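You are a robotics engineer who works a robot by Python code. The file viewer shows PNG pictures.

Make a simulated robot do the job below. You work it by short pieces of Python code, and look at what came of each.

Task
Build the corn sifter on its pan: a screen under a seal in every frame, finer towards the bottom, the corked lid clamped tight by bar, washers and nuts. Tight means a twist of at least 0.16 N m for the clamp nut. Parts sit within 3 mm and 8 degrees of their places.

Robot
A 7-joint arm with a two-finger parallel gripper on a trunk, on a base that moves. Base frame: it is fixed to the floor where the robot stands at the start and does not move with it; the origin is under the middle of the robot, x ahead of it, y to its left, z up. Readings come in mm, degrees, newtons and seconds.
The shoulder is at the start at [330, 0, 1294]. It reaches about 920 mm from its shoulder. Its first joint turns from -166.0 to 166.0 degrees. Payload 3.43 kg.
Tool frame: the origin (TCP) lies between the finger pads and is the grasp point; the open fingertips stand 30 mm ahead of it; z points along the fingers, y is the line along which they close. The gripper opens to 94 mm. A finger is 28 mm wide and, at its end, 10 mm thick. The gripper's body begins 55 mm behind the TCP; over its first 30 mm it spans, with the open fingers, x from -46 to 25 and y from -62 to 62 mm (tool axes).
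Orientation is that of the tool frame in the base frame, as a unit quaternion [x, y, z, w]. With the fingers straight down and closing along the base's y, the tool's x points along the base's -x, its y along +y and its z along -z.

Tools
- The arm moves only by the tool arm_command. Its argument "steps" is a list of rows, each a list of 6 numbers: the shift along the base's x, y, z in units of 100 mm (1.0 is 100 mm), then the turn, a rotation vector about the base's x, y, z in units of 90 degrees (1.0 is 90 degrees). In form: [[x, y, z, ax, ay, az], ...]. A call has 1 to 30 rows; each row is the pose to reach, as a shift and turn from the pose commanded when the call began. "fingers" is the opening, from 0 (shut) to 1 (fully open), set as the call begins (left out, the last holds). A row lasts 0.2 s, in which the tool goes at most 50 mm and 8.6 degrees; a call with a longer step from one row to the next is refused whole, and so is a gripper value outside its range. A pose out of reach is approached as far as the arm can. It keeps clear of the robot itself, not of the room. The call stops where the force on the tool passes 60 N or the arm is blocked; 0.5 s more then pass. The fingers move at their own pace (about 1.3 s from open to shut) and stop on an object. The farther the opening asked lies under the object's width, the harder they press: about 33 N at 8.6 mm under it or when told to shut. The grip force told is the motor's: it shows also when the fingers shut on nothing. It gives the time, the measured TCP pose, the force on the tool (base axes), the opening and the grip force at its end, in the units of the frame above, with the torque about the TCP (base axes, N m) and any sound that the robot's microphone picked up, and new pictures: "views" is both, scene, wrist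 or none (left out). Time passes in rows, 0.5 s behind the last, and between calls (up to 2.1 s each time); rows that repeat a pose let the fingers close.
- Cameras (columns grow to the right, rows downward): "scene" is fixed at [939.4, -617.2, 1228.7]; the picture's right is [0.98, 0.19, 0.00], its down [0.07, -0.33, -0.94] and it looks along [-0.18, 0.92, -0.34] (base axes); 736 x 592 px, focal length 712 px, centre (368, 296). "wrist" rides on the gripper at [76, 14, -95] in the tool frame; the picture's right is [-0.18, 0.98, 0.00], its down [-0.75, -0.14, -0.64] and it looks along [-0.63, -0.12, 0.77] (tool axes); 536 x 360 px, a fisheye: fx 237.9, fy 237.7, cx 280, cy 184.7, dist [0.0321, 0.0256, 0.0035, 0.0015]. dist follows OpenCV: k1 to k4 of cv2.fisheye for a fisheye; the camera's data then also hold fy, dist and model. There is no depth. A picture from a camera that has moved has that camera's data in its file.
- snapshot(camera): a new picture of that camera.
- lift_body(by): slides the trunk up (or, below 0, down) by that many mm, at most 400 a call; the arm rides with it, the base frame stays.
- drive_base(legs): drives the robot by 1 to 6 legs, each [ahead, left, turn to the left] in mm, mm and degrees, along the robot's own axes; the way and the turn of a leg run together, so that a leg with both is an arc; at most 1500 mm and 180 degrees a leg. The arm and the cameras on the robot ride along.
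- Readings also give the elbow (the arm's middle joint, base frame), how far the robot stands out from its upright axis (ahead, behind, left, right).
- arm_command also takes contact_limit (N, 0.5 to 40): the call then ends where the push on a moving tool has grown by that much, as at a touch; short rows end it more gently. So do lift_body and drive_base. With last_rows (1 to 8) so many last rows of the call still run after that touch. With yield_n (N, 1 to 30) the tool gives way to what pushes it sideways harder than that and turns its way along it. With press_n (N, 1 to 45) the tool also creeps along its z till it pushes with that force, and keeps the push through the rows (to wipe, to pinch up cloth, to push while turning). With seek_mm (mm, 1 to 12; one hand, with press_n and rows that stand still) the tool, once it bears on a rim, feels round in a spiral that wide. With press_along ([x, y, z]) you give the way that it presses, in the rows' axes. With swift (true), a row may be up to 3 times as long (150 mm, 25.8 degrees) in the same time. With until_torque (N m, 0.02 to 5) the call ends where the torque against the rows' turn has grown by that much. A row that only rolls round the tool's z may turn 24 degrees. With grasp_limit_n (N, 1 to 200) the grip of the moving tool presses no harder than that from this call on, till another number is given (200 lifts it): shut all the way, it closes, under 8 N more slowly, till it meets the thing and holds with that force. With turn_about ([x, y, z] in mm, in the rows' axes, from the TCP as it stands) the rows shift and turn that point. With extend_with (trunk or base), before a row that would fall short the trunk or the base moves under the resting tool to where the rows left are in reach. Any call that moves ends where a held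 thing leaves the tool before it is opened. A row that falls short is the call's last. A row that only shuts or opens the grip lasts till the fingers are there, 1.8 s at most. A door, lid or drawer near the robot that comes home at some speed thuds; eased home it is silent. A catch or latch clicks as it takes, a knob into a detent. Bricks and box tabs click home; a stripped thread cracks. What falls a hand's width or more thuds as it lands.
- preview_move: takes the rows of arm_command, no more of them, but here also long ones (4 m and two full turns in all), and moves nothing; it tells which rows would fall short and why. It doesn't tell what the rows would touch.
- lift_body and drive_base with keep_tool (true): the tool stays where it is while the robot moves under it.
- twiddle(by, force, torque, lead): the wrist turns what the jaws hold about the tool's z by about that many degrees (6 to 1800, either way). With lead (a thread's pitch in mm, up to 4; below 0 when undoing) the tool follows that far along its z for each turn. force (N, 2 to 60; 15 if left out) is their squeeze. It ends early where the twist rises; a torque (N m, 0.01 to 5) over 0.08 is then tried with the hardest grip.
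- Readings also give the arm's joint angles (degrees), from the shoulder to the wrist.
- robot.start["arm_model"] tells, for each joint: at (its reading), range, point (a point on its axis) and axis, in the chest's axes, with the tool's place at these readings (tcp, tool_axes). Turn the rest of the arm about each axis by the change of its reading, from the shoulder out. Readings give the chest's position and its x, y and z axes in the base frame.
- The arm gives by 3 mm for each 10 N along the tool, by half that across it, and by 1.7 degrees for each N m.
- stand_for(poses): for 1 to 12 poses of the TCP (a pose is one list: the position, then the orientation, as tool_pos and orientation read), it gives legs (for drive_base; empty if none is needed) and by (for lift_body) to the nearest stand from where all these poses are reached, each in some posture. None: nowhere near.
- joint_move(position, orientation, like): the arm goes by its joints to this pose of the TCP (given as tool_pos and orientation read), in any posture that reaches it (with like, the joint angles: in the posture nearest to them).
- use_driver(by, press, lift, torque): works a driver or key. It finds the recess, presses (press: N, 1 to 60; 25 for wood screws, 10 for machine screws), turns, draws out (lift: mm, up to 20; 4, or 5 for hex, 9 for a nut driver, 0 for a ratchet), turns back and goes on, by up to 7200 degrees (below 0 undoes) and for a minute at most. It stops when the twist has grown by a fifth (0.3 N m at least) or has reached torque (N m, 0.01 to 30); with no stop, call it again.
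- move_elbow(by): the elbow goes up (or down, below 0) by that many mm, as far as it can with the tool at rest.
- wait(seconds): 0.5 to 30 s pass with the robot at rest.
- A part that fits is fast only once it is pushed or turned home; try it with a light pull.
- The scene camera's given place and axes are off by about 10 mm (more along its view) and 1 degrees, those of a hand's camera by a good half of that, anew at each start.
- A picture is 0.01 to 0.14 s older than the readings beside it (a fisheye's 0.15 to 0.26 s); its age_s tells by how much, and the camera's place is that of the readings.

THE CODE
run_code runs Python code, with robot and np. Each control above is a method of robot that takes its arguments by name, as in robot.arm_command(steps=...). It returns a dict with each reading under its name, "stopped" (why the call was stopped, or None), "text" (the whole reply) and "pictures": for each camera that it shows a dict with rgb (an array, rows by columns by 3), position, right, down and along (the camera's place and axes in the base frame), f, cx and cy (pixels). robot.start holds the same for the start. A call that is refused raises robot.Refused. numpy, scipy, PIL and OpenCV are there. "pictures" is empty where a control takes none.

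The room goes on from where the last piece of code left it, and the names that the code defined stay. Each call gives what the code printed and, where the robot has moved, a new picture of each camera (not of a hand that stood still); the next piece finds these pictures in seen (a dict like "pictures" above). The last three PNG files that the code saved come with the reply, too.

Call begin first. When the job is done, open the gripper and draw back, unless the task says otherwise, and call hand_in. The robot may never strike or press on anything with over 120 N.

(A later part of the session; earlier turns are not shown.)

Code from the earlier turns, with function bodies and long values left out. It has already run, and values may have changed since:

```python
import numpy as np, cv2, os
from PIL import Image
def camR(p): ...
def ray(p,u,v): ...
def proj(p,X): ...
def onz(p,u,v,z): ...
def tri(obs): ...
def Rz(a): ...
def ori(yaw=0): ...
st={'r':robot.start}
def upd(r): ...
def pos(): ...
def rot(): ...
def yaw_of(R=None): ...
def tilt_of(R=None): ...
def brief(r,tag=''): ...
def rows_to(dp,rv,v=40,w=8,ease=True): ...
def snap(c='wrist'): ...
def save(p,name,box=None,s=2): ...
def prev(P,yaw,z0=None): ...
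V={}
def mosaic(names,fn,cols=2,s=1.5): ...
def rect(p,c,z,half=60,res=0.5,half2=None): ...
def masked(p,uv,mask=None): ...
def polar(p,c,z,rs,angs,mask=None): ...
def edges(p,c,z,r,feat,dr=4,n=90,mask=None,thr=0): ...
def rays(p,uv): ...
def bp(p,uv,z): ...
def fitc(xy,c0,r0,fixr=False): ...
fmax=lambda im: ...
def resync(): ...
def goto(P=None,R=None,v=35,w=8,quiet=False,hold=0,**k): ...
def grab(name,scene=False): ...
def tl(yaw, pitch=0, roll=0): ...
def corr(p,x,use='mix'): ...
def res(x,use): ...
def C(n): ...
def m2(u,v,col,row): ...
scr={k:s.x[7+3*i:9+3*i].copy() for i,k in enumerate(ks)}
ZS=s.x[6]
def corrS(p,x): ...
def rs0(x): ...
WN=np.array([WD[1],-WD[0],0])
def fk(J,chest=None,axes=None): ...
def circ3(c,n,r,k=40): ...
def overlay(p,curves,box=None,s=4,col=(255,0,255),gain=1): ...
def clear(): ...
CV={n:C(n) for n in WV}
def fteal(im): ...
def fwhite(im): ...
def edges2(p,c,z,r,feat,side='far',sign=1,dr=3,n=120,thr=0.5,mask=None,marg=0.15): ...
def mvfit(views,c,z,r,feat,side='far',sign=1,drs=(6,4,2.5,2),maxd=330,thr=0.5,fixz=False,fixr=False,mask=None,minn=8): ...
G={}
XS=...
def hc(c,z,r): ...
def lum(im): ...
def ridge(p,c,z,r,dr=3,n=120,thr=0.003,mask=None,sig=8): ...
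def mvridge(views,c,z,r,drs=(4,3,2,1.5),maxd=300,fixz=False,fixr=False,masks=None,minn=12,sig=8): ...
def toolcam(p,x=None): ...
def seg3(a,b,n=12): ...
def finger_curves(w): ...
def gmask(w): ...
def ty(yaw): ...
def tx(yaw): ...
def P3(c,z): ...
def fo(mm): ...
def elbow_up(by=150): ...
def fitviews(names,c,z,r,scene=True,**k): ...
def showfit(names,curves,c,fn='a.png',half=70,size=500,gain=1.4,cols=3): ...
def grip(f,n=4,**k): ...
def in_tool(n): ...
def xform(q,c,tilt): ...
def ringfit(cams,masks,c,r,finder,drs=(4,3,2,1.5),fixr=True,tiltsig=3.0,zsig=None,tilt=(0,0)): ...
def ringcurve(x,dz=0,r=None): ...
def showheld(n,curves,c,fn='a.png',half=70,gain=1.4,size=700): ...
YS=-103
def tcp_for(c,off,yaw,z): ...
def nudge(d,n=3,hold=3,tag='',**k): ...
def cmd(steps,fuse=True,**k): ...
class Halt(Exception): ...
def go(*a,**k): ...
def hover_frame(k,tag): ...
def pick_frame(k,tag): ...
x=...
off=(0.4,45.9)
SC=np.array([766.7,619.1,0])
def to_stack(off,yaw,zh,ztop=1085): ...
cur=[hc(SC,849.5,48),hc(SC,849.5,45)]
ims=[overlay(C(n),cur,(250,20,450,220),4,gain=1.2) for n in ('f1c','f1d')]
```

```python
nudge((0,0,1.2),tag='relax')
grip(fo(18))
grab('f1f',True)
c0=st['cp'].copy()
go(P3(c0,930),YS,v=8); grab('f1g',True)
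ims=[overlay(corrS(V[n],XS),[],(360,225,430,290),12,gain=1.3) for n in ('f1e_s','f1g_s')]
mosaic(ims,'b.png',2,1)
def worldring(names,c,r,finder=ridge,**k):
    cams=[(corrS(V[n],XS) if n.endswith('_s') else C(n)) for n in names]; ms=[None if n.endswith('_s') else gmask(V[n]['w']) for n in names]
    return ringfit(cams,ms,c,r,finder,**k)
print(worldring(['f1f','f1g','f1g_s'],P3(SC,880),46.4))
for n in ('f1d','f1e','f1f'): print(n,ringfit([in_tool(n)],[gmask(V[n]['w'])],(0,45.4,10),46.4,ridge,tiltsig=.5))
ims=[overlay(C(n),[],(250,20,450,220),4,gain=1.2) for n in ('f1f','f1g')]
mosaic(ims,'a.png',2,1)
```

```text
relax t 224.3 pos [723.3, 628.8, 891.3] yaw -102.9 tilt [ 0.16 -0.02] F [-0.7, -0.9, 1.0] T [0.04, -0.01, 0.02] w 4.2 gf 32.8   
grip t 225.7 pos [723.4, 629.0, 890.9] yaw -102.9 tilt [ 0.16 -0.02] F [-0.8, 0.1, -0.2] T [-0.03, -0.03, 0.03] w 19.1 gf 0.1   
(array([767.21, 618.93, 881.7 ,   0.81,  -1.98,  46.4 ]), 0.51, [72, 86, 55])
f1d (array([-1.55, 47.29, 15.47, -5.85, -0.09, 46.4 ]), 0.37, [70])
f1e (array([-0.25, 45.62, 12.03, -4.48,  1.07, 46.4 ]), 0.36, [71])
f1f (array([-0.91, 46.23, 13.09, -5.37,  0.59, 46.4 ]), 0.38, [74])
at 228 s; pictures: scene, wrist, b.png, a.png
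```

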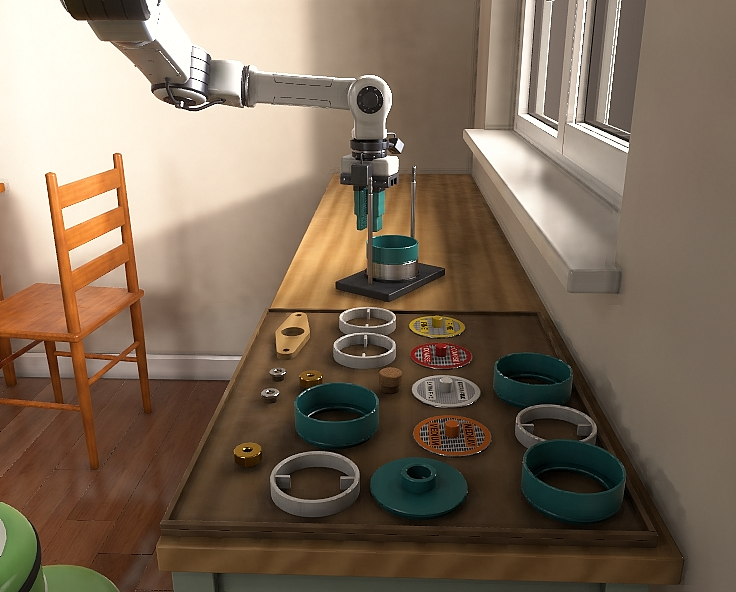

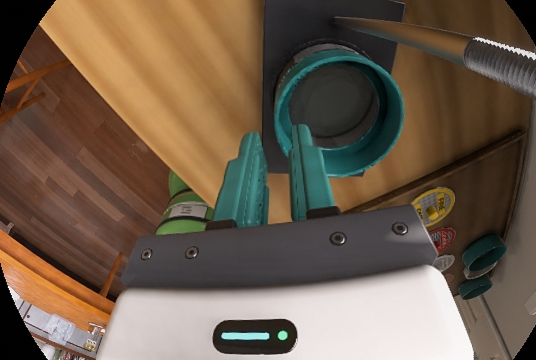

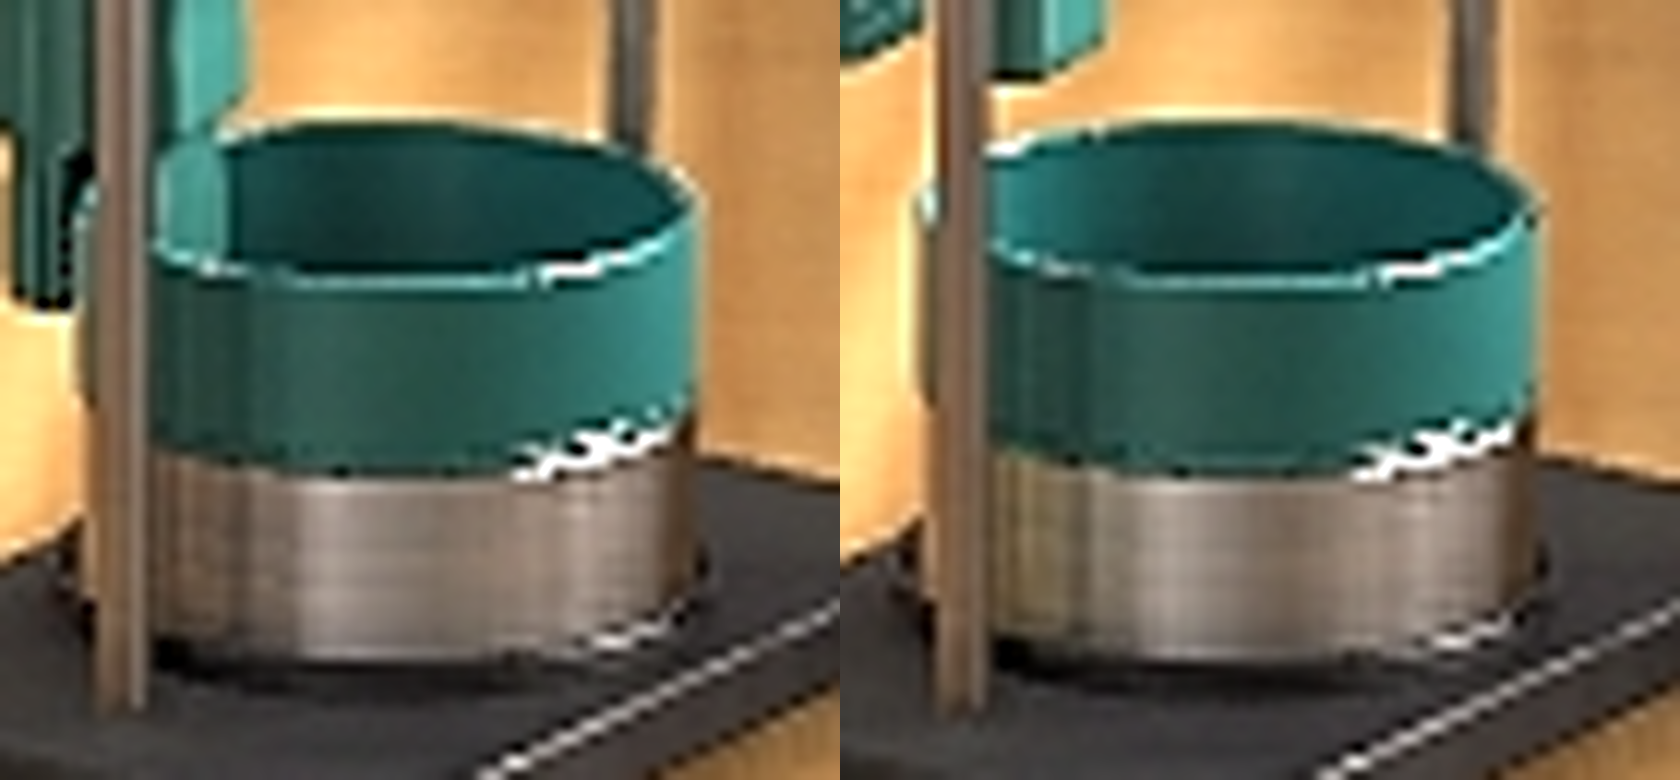

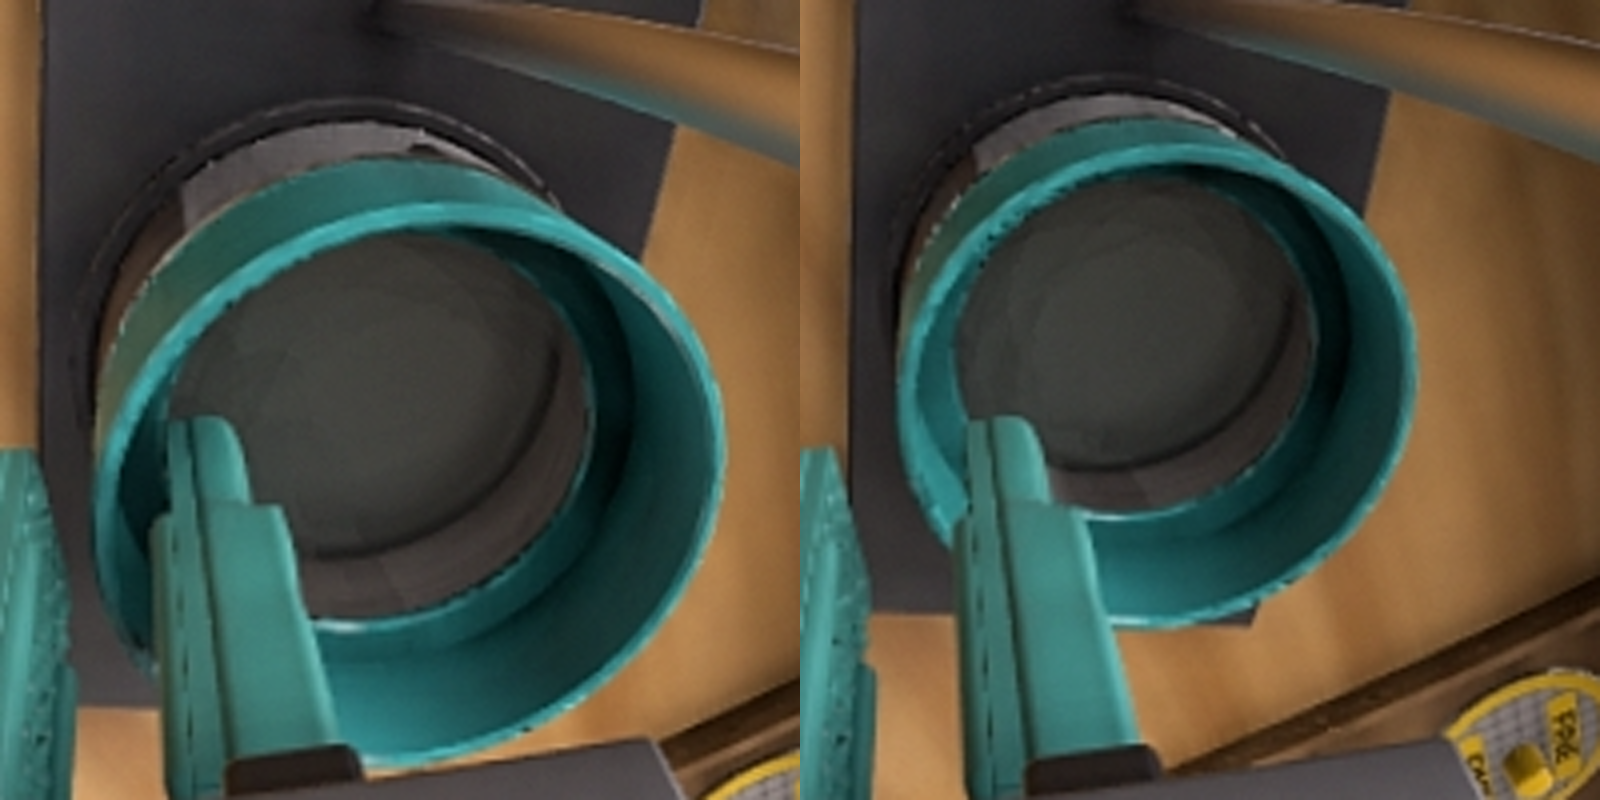

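```python
SC=np.array([767.0,619.0,0])
def leave_stack(yaw,ztop=1075):
    c0=st['cp'].copy(); go(P3(c0,max(c0[2],960)),None,v=12,contact_limit=5); go(P3(c0,ztop),None,v=30); go((815,420,ztop),yaw)
leave_stack(-30)
go(P3(scr['xfine'],960),-30,fingers=fo(36)); go(P3(scr['xfine'],880),-30,v=20); print(clear())
grab('s1a',True)
fsat=lambda im:(im.max(-1)-im.min(-1))
for k,ft in (('medium',fmax),('coarse',fmax),('xfine',fmax)):
    print(k,mvfit([CV[n] for n in CV]+[C('s1a')],scr[k],825,8,ft,drs=(3,2,1.5),maxd=250,minn=8))
x=mvfit([C('s1a')],scr['xfine'],ZS,44,fmax,side='all',fixz=True,mask=gmask(36)); print(x,scr['xfine'])
c=scr['xfine']
showfit(['s1a','t2','SS'],[hc(c,825,8),hc(c,ZS,8)],P3(c,815),half=30)
```

```text
({'wall': 85, 'rod': 120}, [718.4, 451.4, 1133.4], [-20.6, 62.1, 97.7, 92.5, -61.6, -84.4, -20.2])
medium (array([918.87,  75.12, 826.05,   7.79]), 0.28, 5)
coarse (array([887.08, 288.47, 827.16,   7.61]), 0.53, 6)
xfine (array([903.01, 181.86, 825.4 ,   7.81]), 0.29, 6)
(array([903.79, 181.19, 810.76,  43.72]), 0.22, 1) [904.41 181.36]
at 237 s; pictures: scene, wrist, a.png
```

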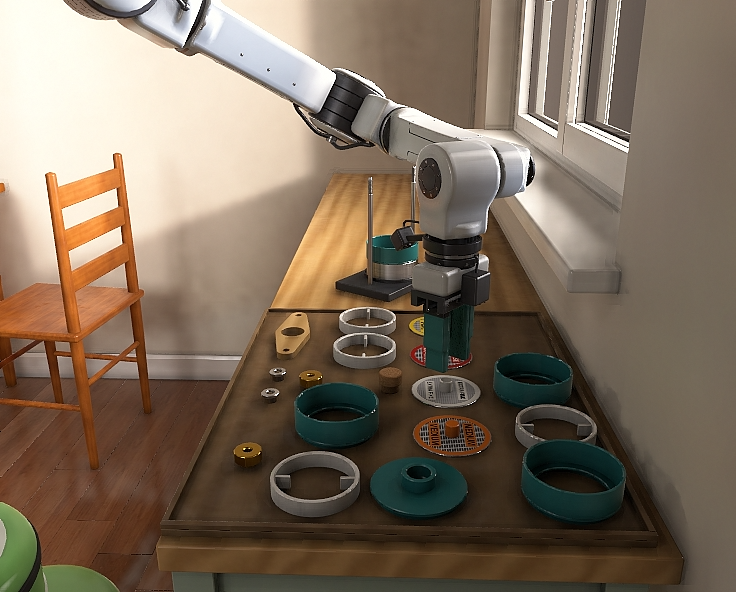

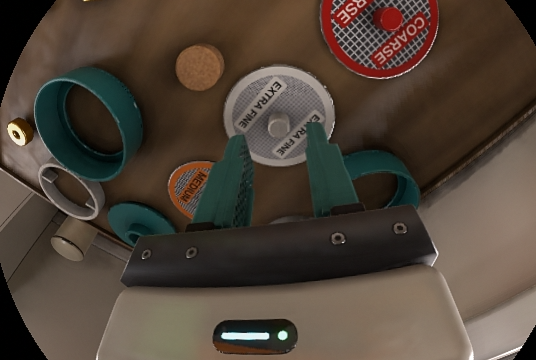

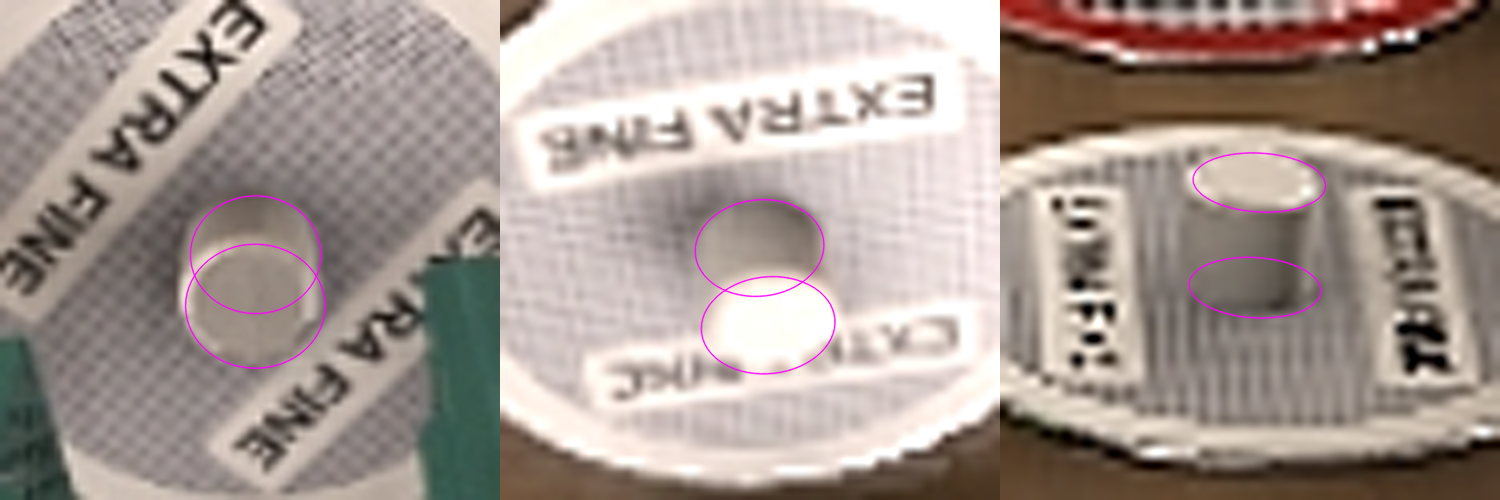

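```python
def pick_screen(c,tag):
    if st['r']['elbow'][2]<1220: elbow_up(100)
    go(P3(c,862),-30,v=8)
    go(P3(c,842.5),-30,v=3,contact_limit=4); print(clear())
    r=grip(0)
    if not 11<r['grip_width']<18: raise Halt('grip')
    go(P3(c,850),-30,v=3); go(P3(c,900),-30,v=15)
    grab(tag,True)
def edgefinder(feat,sign=1,side='all',thr=0.5):
    def f(p,c,z,r,dr,mask=None): return edges2(p,c,z,r,feat,side,sign,dr,thr=thr,mask=mask)
    return f
pick_screen((903.8,181.2),'s1b')
m=gmask(st['r']['grip_width'])
x,e,k=ringfit([in_tool('s1b')],[m],(0,0,32),43.8,edgefinder(fmax),tiltsig=1); print(x,e,k)
x,e,k=ringfit([in_tool('s1b'),in_tool('s1b_s')],[m,None],(0,0,32),43.8,edgefinder(fmax),tiltsig=1); print(x,e,k)
showheld('s1b',[ringcurve(x)],x-[0,0,10,0,0,0],size=800,gain=1.2)
```

```text
({'wall': 82, 'rod': 187}, [766.1, 438.7, 1201.7], [-12.7, 76.4, 117.3, 87.4, -76.0, -62.9, -26.3])
grip t 242.9 pos [903.7, 180.5, 842.9] yaw -30.1 tilt [0. 0.] F [-0.8, 0.5, -0.7] T [-0.02, 0.03, 0.02] w 14.6 gf 33.1   
[ 1.9  -0.24 29.84 -0.68  3.12 43.8 ] 0.24 [78]
[ 0.95 -0.44 31.41  0.75  0.22 43.8 ] 0.3 [79, 99]
at 245 s; pictures: scene, wrist, a.png
```

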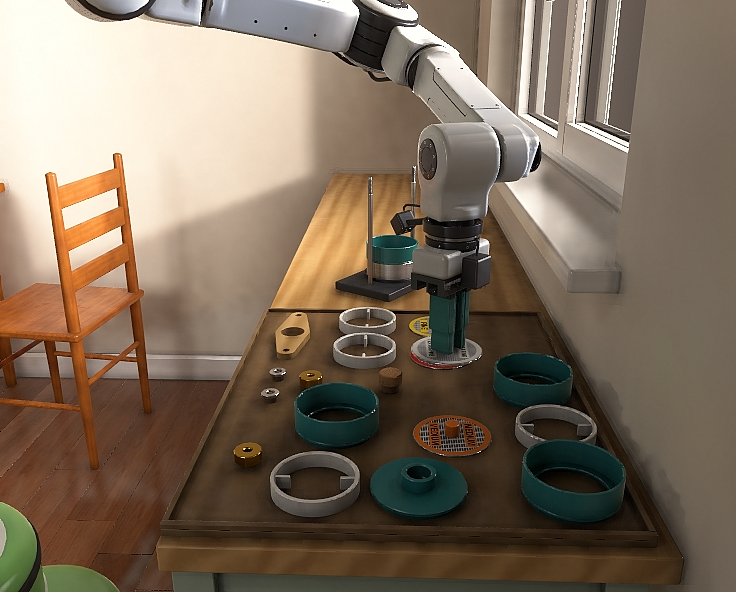

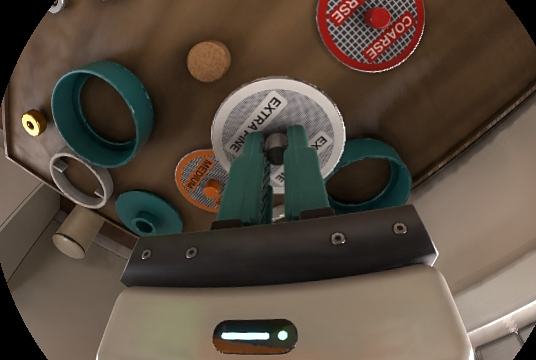

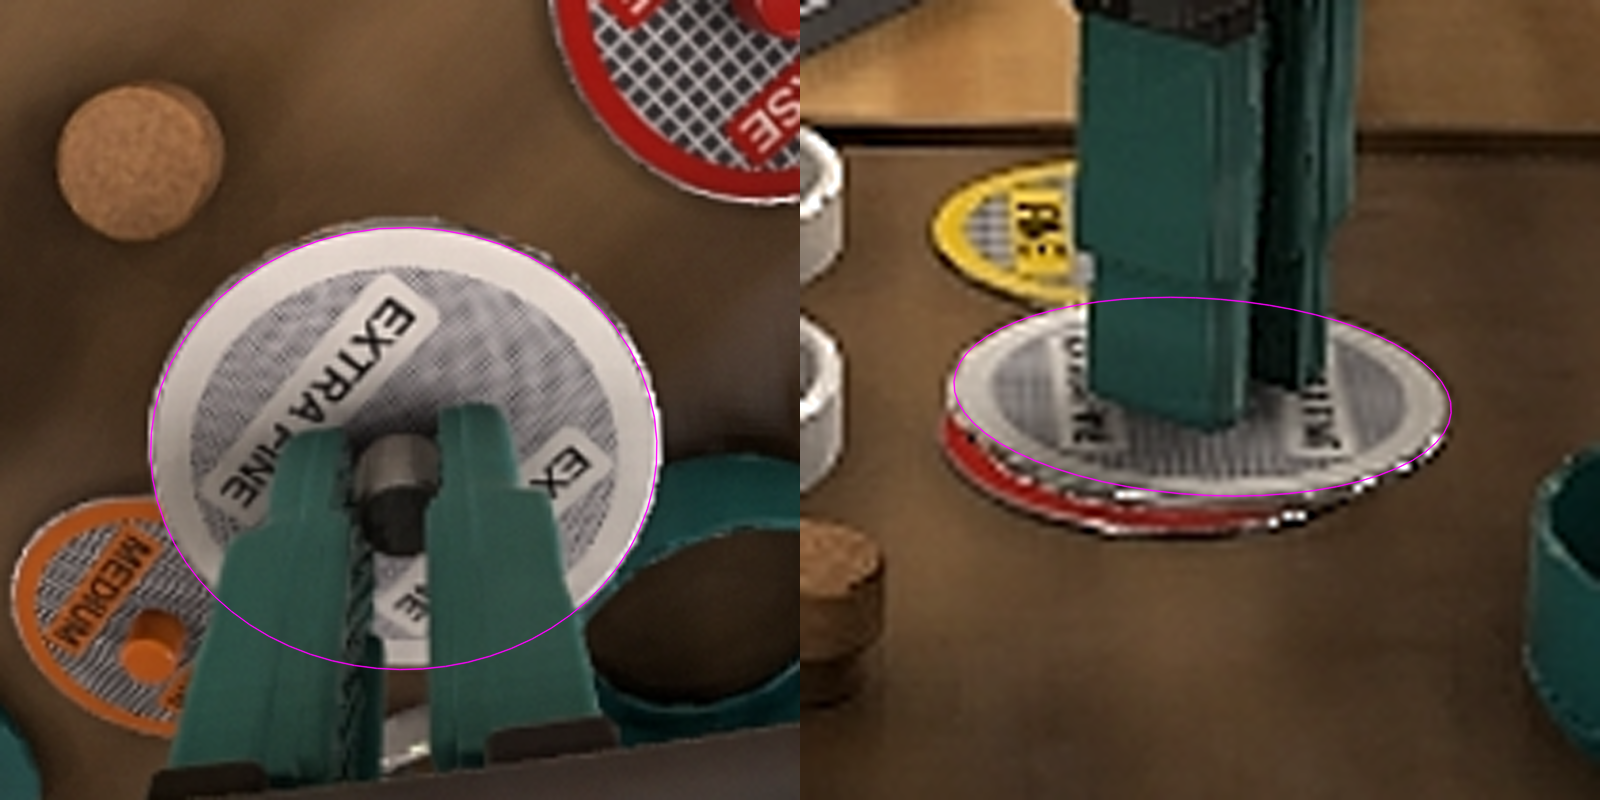

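```python
off=(0.5,-0.1)
go((850,260,1000),-30)
to_stack(off,-30,950); grab('s1c',True)
go(tcp_for(SC,off,-30,922),-30,v=5,contact_limit=4); grab('s1d',True); brief(st['r'])
cur=[hc(SC,881,48),hc(SC,881,45)]
ims=[overlay(C(n),cur,(190,30,370,210),4.5,gain=1.1) for n in ('s1c','s1d')]
mosaic(ims,'a.png',2,1)
Image.fromarray(overlay(corrS(V['s1d_s'],XS),[],(340,180,450,290),7,gain=1.3)).save('b.png')
```

```text
t 256.7 pos [768.2, 617.9, 949.4] yaw -30.1 tilt [0. 0.] F [-0.1, -0.3, -0.1] T [0.0, -0.01, 0.02] w 14.6 gf 33.2   
(array([ 0.72, -0.94, -0.6 ]), array([-0.  ,  0.  , -0.13])) ({'wall': 232, 'rod': 106}, [440.4, 594.3, 1186.9], [-75.5, 70.4, 93.4, 90.1, -70.3, -86.9, 39.4])
 t 259.4 pos [767.3, 618.5, 920.6] yaw -30.1 tilt [0. 0.] F [-1.1, 0.6, 0.9] T [-0.03, -0.01, 0.01] w 14.6 gf 32.7
at 259 s; pictures: scene, wrist, a.png, b.png
```

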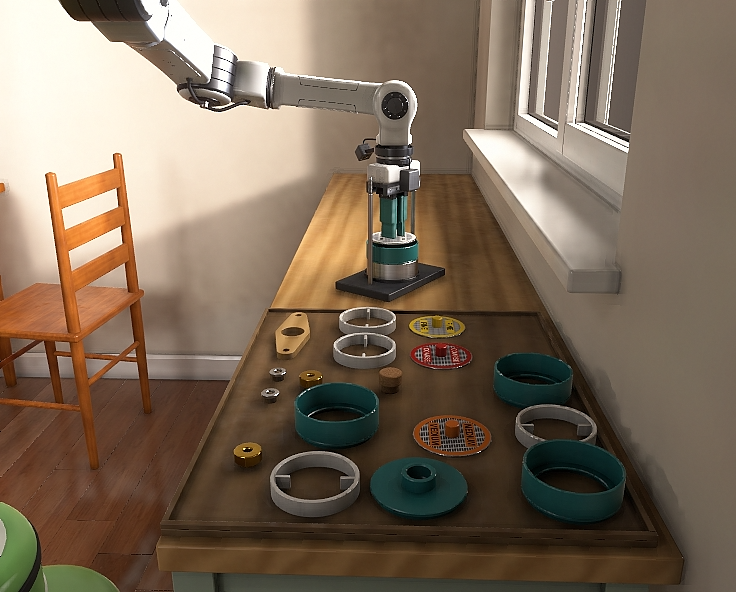

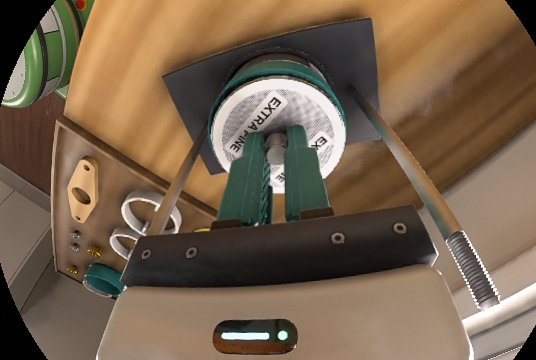

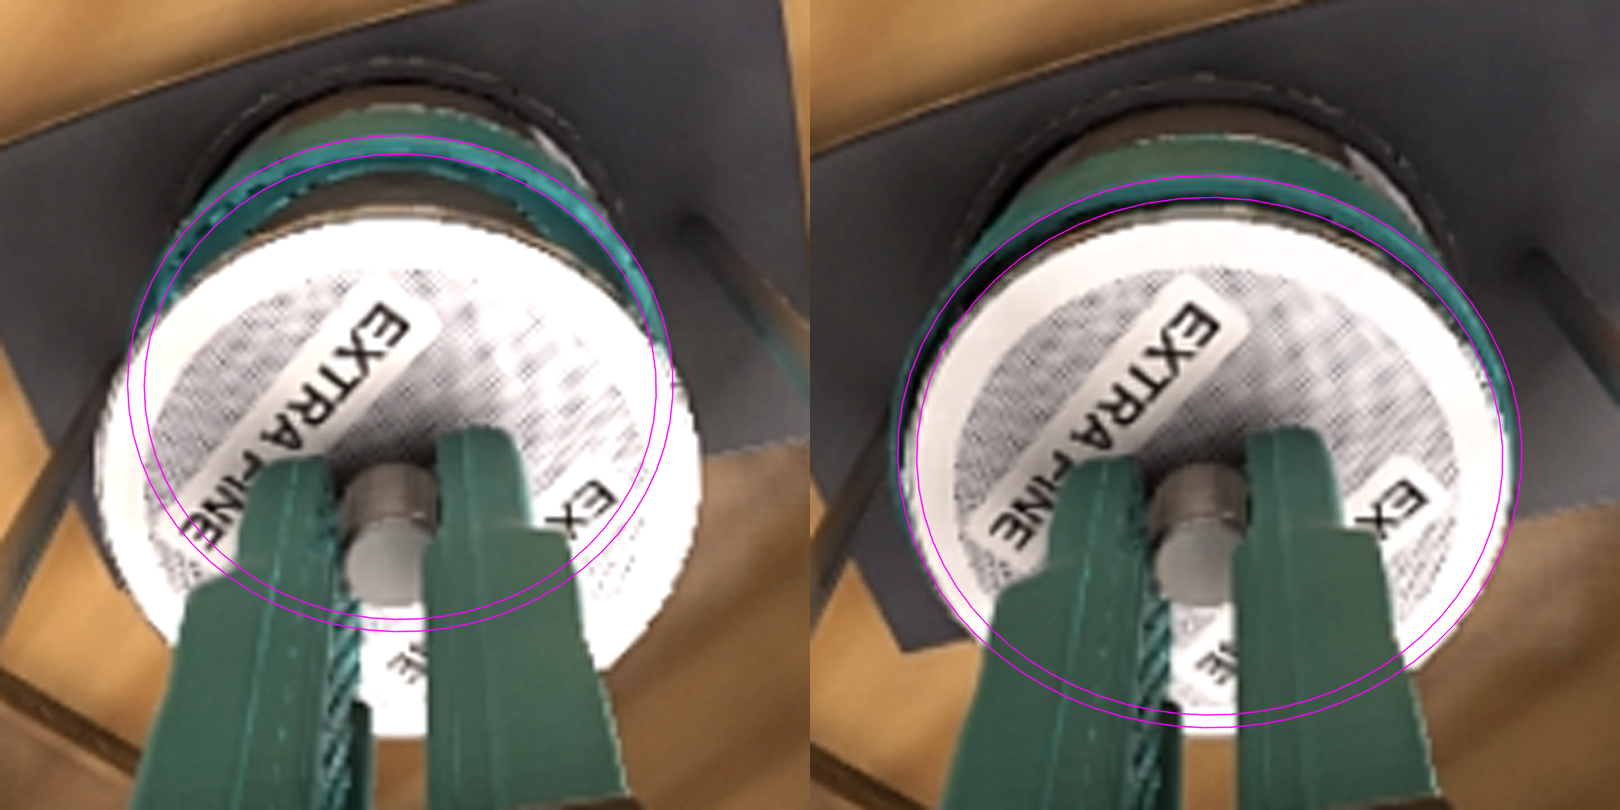

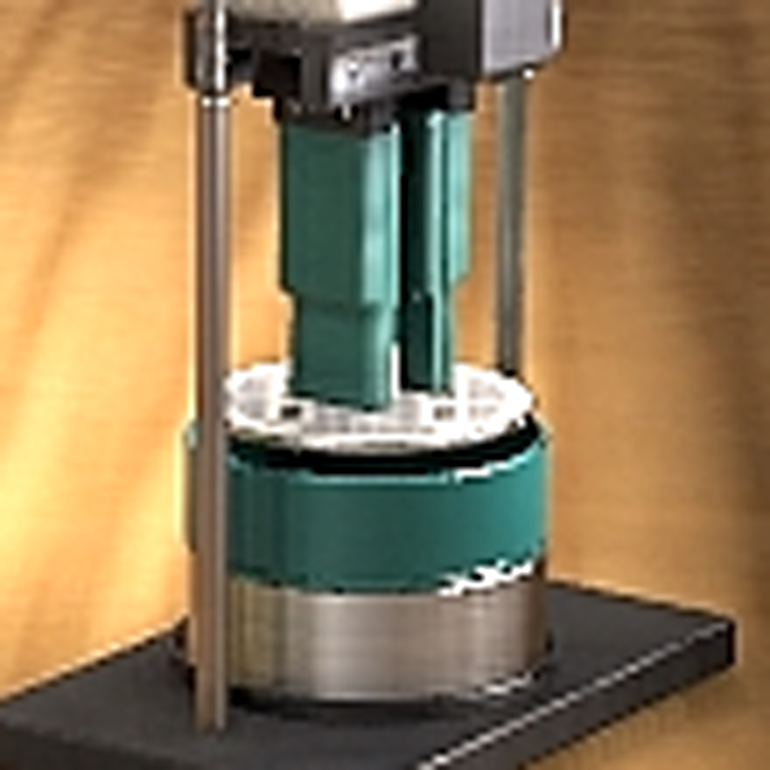

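```python
off=(0.5,0.2)
go(tcp_for(SC,off,-30,921),-30,v=2)
r=goto(tcp_for(SC,off,-30,908),-30,v=0.8,contact_limit=3)
if not r['stopped']:
    r=goto(tcp_for(SC,off,-30,880),-30,v=1.2,contact_limit=3)
grab('s1e',True)
Image.fromarray(overlay(C('s1e'),[],(190,30,370,210),4.5,gain=1.1)).save('a.png')
```

```text
t 263.7 pos [767.4, 618.0, 908.1] yaw -29.8 tilt [0.03 0.11] F [-0.3, 0.9, -0.6] T [0.0, -0.02, -0.02] w 14.6 gf 33.0   
     err [ 0.07 -0.58  0.1 ] [ 0.11 -0.03  0.2 ]
 t 267.8 pos [767.5, 619.2, 889.4] yaw -29.8 tilt [0.03 0.11] F [-1.2, -0.2, 1.9] T [-0.04, -0.02, 0.0] w 14.6 gf 32.8 STOP stopped in row 18: the force on the tool changed by as much as was asked; the commanded pose now lies on the row's line, as far along as the tool got
at 268 s; pictures: scene, wrist, a.png
```

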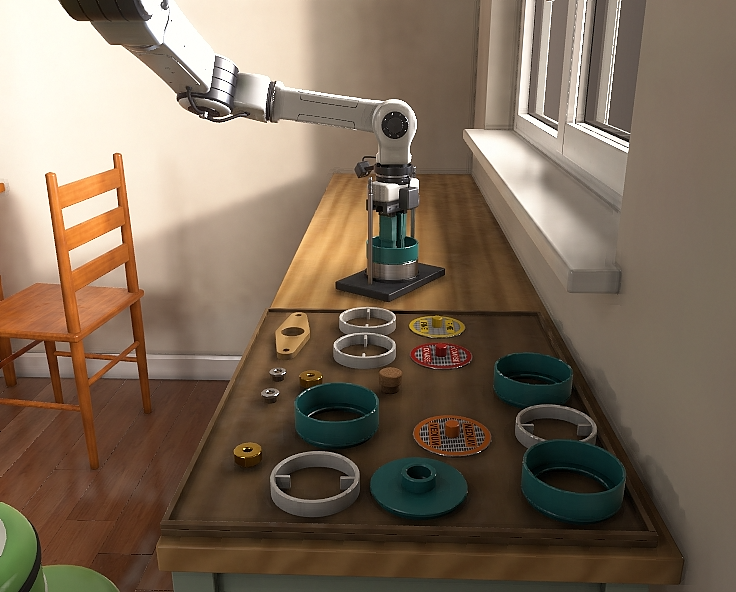

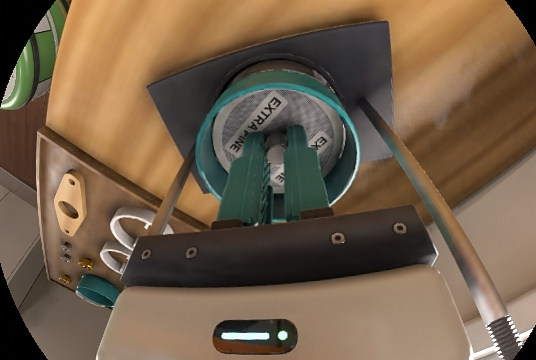

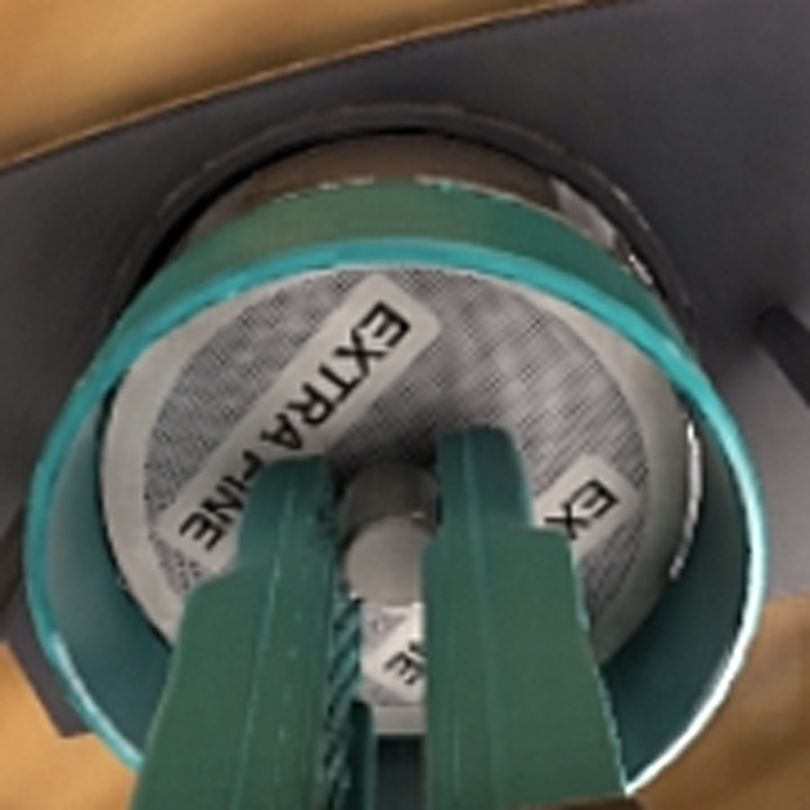

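```python
grip(fo(30))
c0=st['cp'].copy(); go(P3(c0,935),None,v=8,contact_limit=4); grab('s1f',True)
leave_stack(-30)
ims=[]
for k,ns in (('sA',('h2','v3')),('sB',('r7','r2')),('sC',('v8','t1')),('sD',('t1','r4'))):
    for n in ns:
        im=rect(CV[n],G[k],825,50,0.25)[0].copy(); cv2.circle(im,(200,200),176,(255,0,255),1); cv2.drawMarker(im,(200,200),(255,0,255)); cv2.putText(im,k+' '+n,(5,20),0,.6,(255,255,0)); ims.append(im)
mosaic(ims,'a.png',4,1.1)
Image.fromarray(overlay(C('s1f'),[],(190,30,370,210),4,gain=1.1)).save('b.png')
```

```text
grip t 269.6 pos [767.6, 619.4, 889.0] yaw -29.8 tilt [0.03 0.11] F [-0.5, -0.2, -0.3] T [-0.03, -0.01, 0.0] w 30.6 gf 0.0
at 277 s; pictures: scene, wrist, a.png, b.png
```

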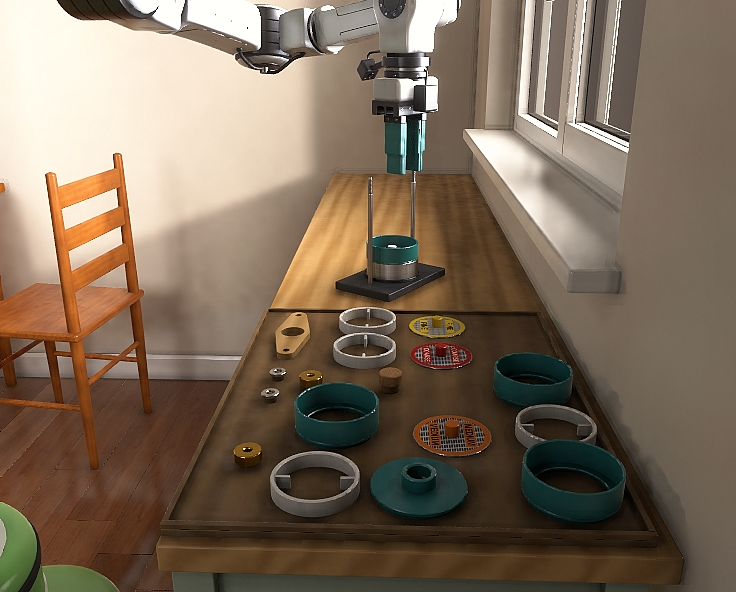

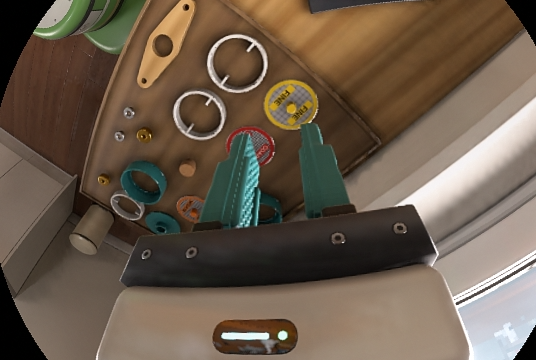

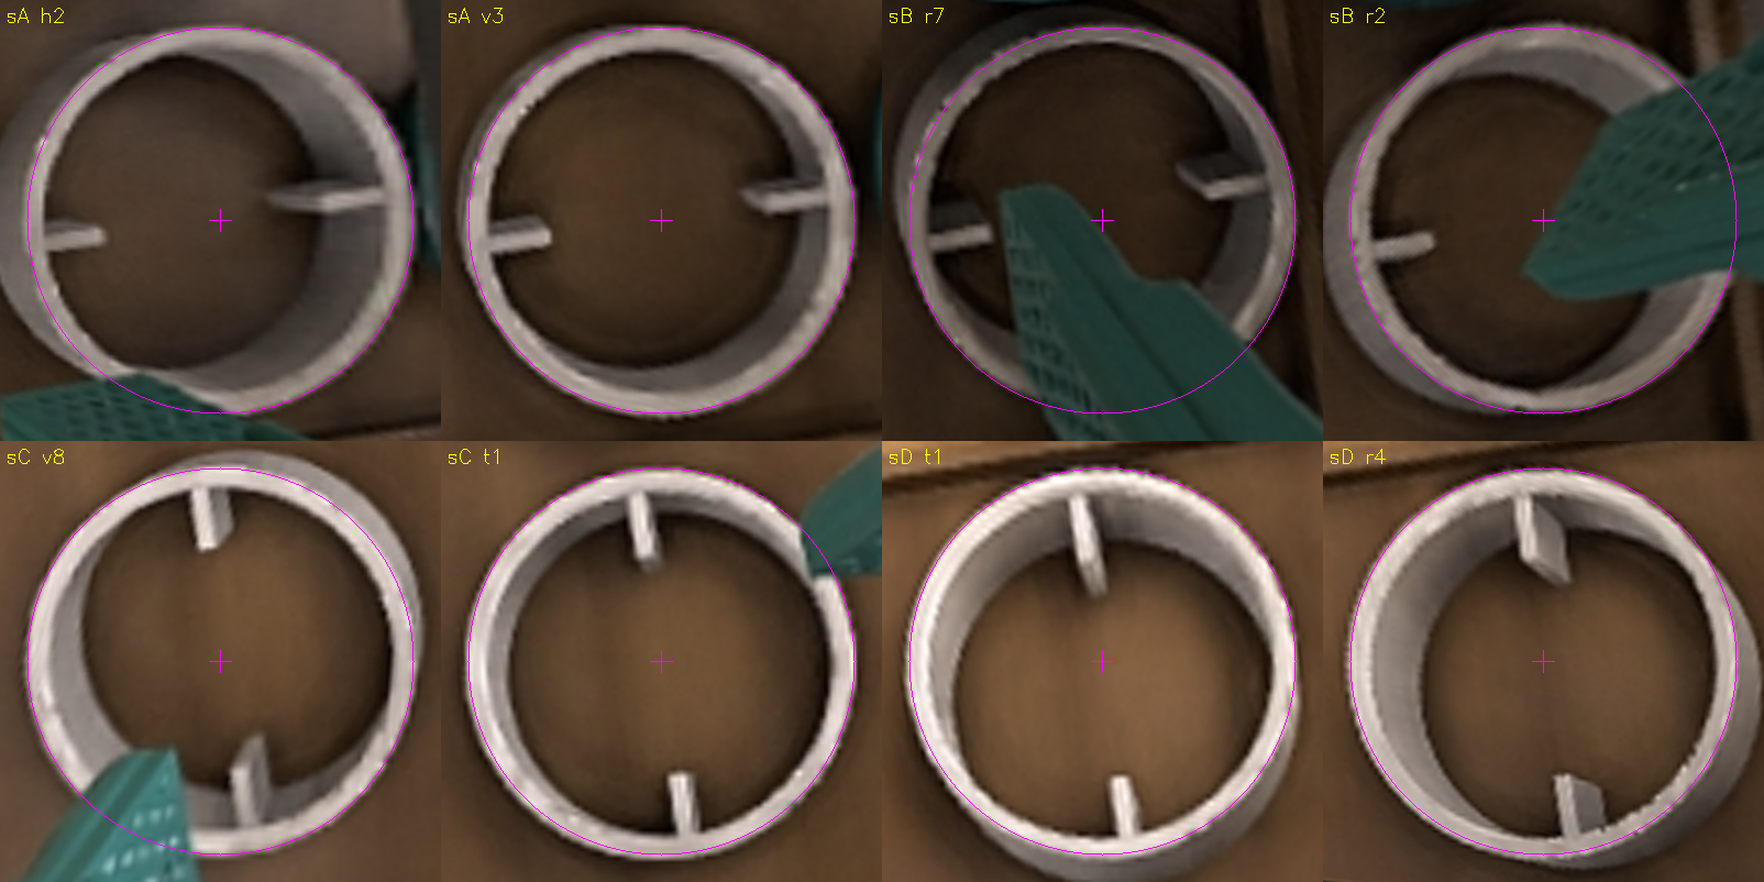

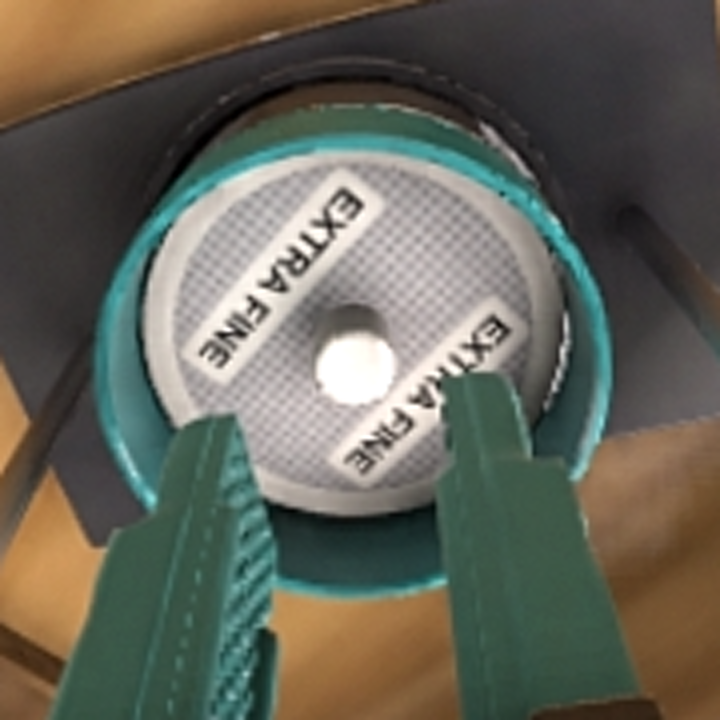

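```python
c=G['sD']
go(P3(c,1000),-82,fingers=fo(38)); elbow_up(120); print(clear())
go(P3(c,900),-82,v=20); print(clear())
go(P3(c,868),-82,v=10); grab('e1a',True); print(clear())
print(mvfit([C('e1a')],c,825,44,fwhite,side='far',fixz=True,fixr=True,mask=gmask(38)),c)
go(P3(c,842),-82,v=3,contact_limit=4); print(clear())
r=grip(fo(58),n=6)
grab('e1b',True)
```

```text
({'wall': 200, 'rod': 170}, [532.1, 606.6, 1246.1], [-60.7, 80.9, 102.7, 123.0, -75.3, -84.6, 43.2])
({'wall': 204, 'rod': 90}, [527.4, 591.1, 1191.2], [-60.5, 73.4, 113.0, 115.7, -64.5, -77.8, 45.7])
({'wall': 206, 'rod': 68}, [526.9, 587.7, 1172.1], [-60.4, 70.8, 115.7, 112.7, -61.5, -75.6, 46.7])
(array([765.43, 380.47, 825.  ,  44.  ]), 0.12, 1) [765.39 380.01 825.09  43.93]
({'wall': 206, 'rod': 51}, [526.0, 583.2, 1157.8], [-60.2, 68.7, 117.7, 109.6, -59.4, -73.5, 47.8])
grip t 286.4 pos [765.8, 380.0, 842.3] yaw -82.1 tilt [0.08 0.09] F [-0.1, -0.4, 1.0] T [0.01, -0.02, -0.05] w 55.5 gf 0.1
at 287 s; pictures: scene, wrist
```

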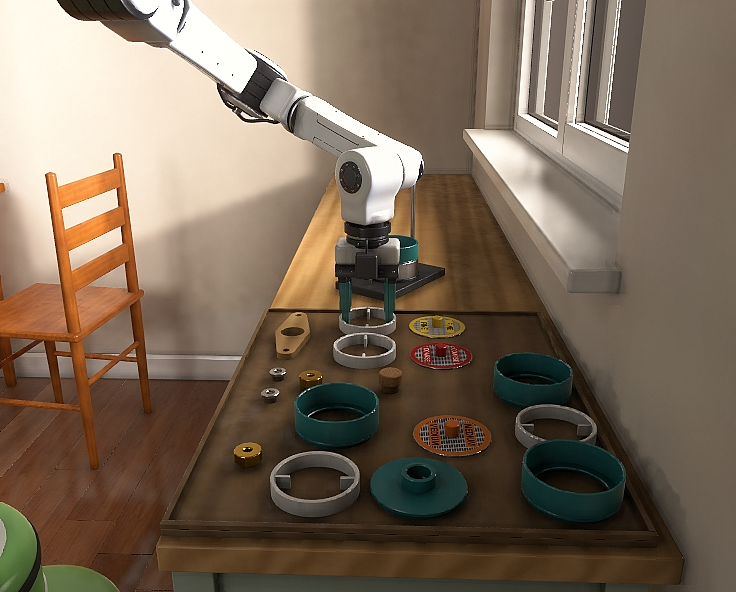

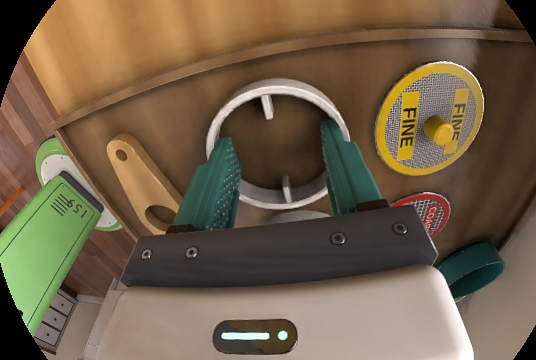

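```python
r=go(P3(c,850),-82,v=2,hold=2); brief(r); grab('e1c',True)
ims=[overlay(C(n),[],(190,60,370,220),4.5,gain=1.1) for n in ('e1b','e1c')]
mosaic(ims,'a.png',2,1)
ims=[overlay(corrS(V[n],XS),[],(325,280,410,345),9,gain=1.3) for n in ('e1b_s','e1c_s')]
mosaic(ims,'b.png',2,1)
```

```text
t 288.2 pos [765.5, 381.0, 849.8] yaw -82.3 tilt [-0.09  0.08] F [-0.1, 0.2, -0.6] T [-0.02, 0.0, 0.01] w 55.5 gf 0.1
at 289 s; pictures: scene, wrist, a.png, b.png
```

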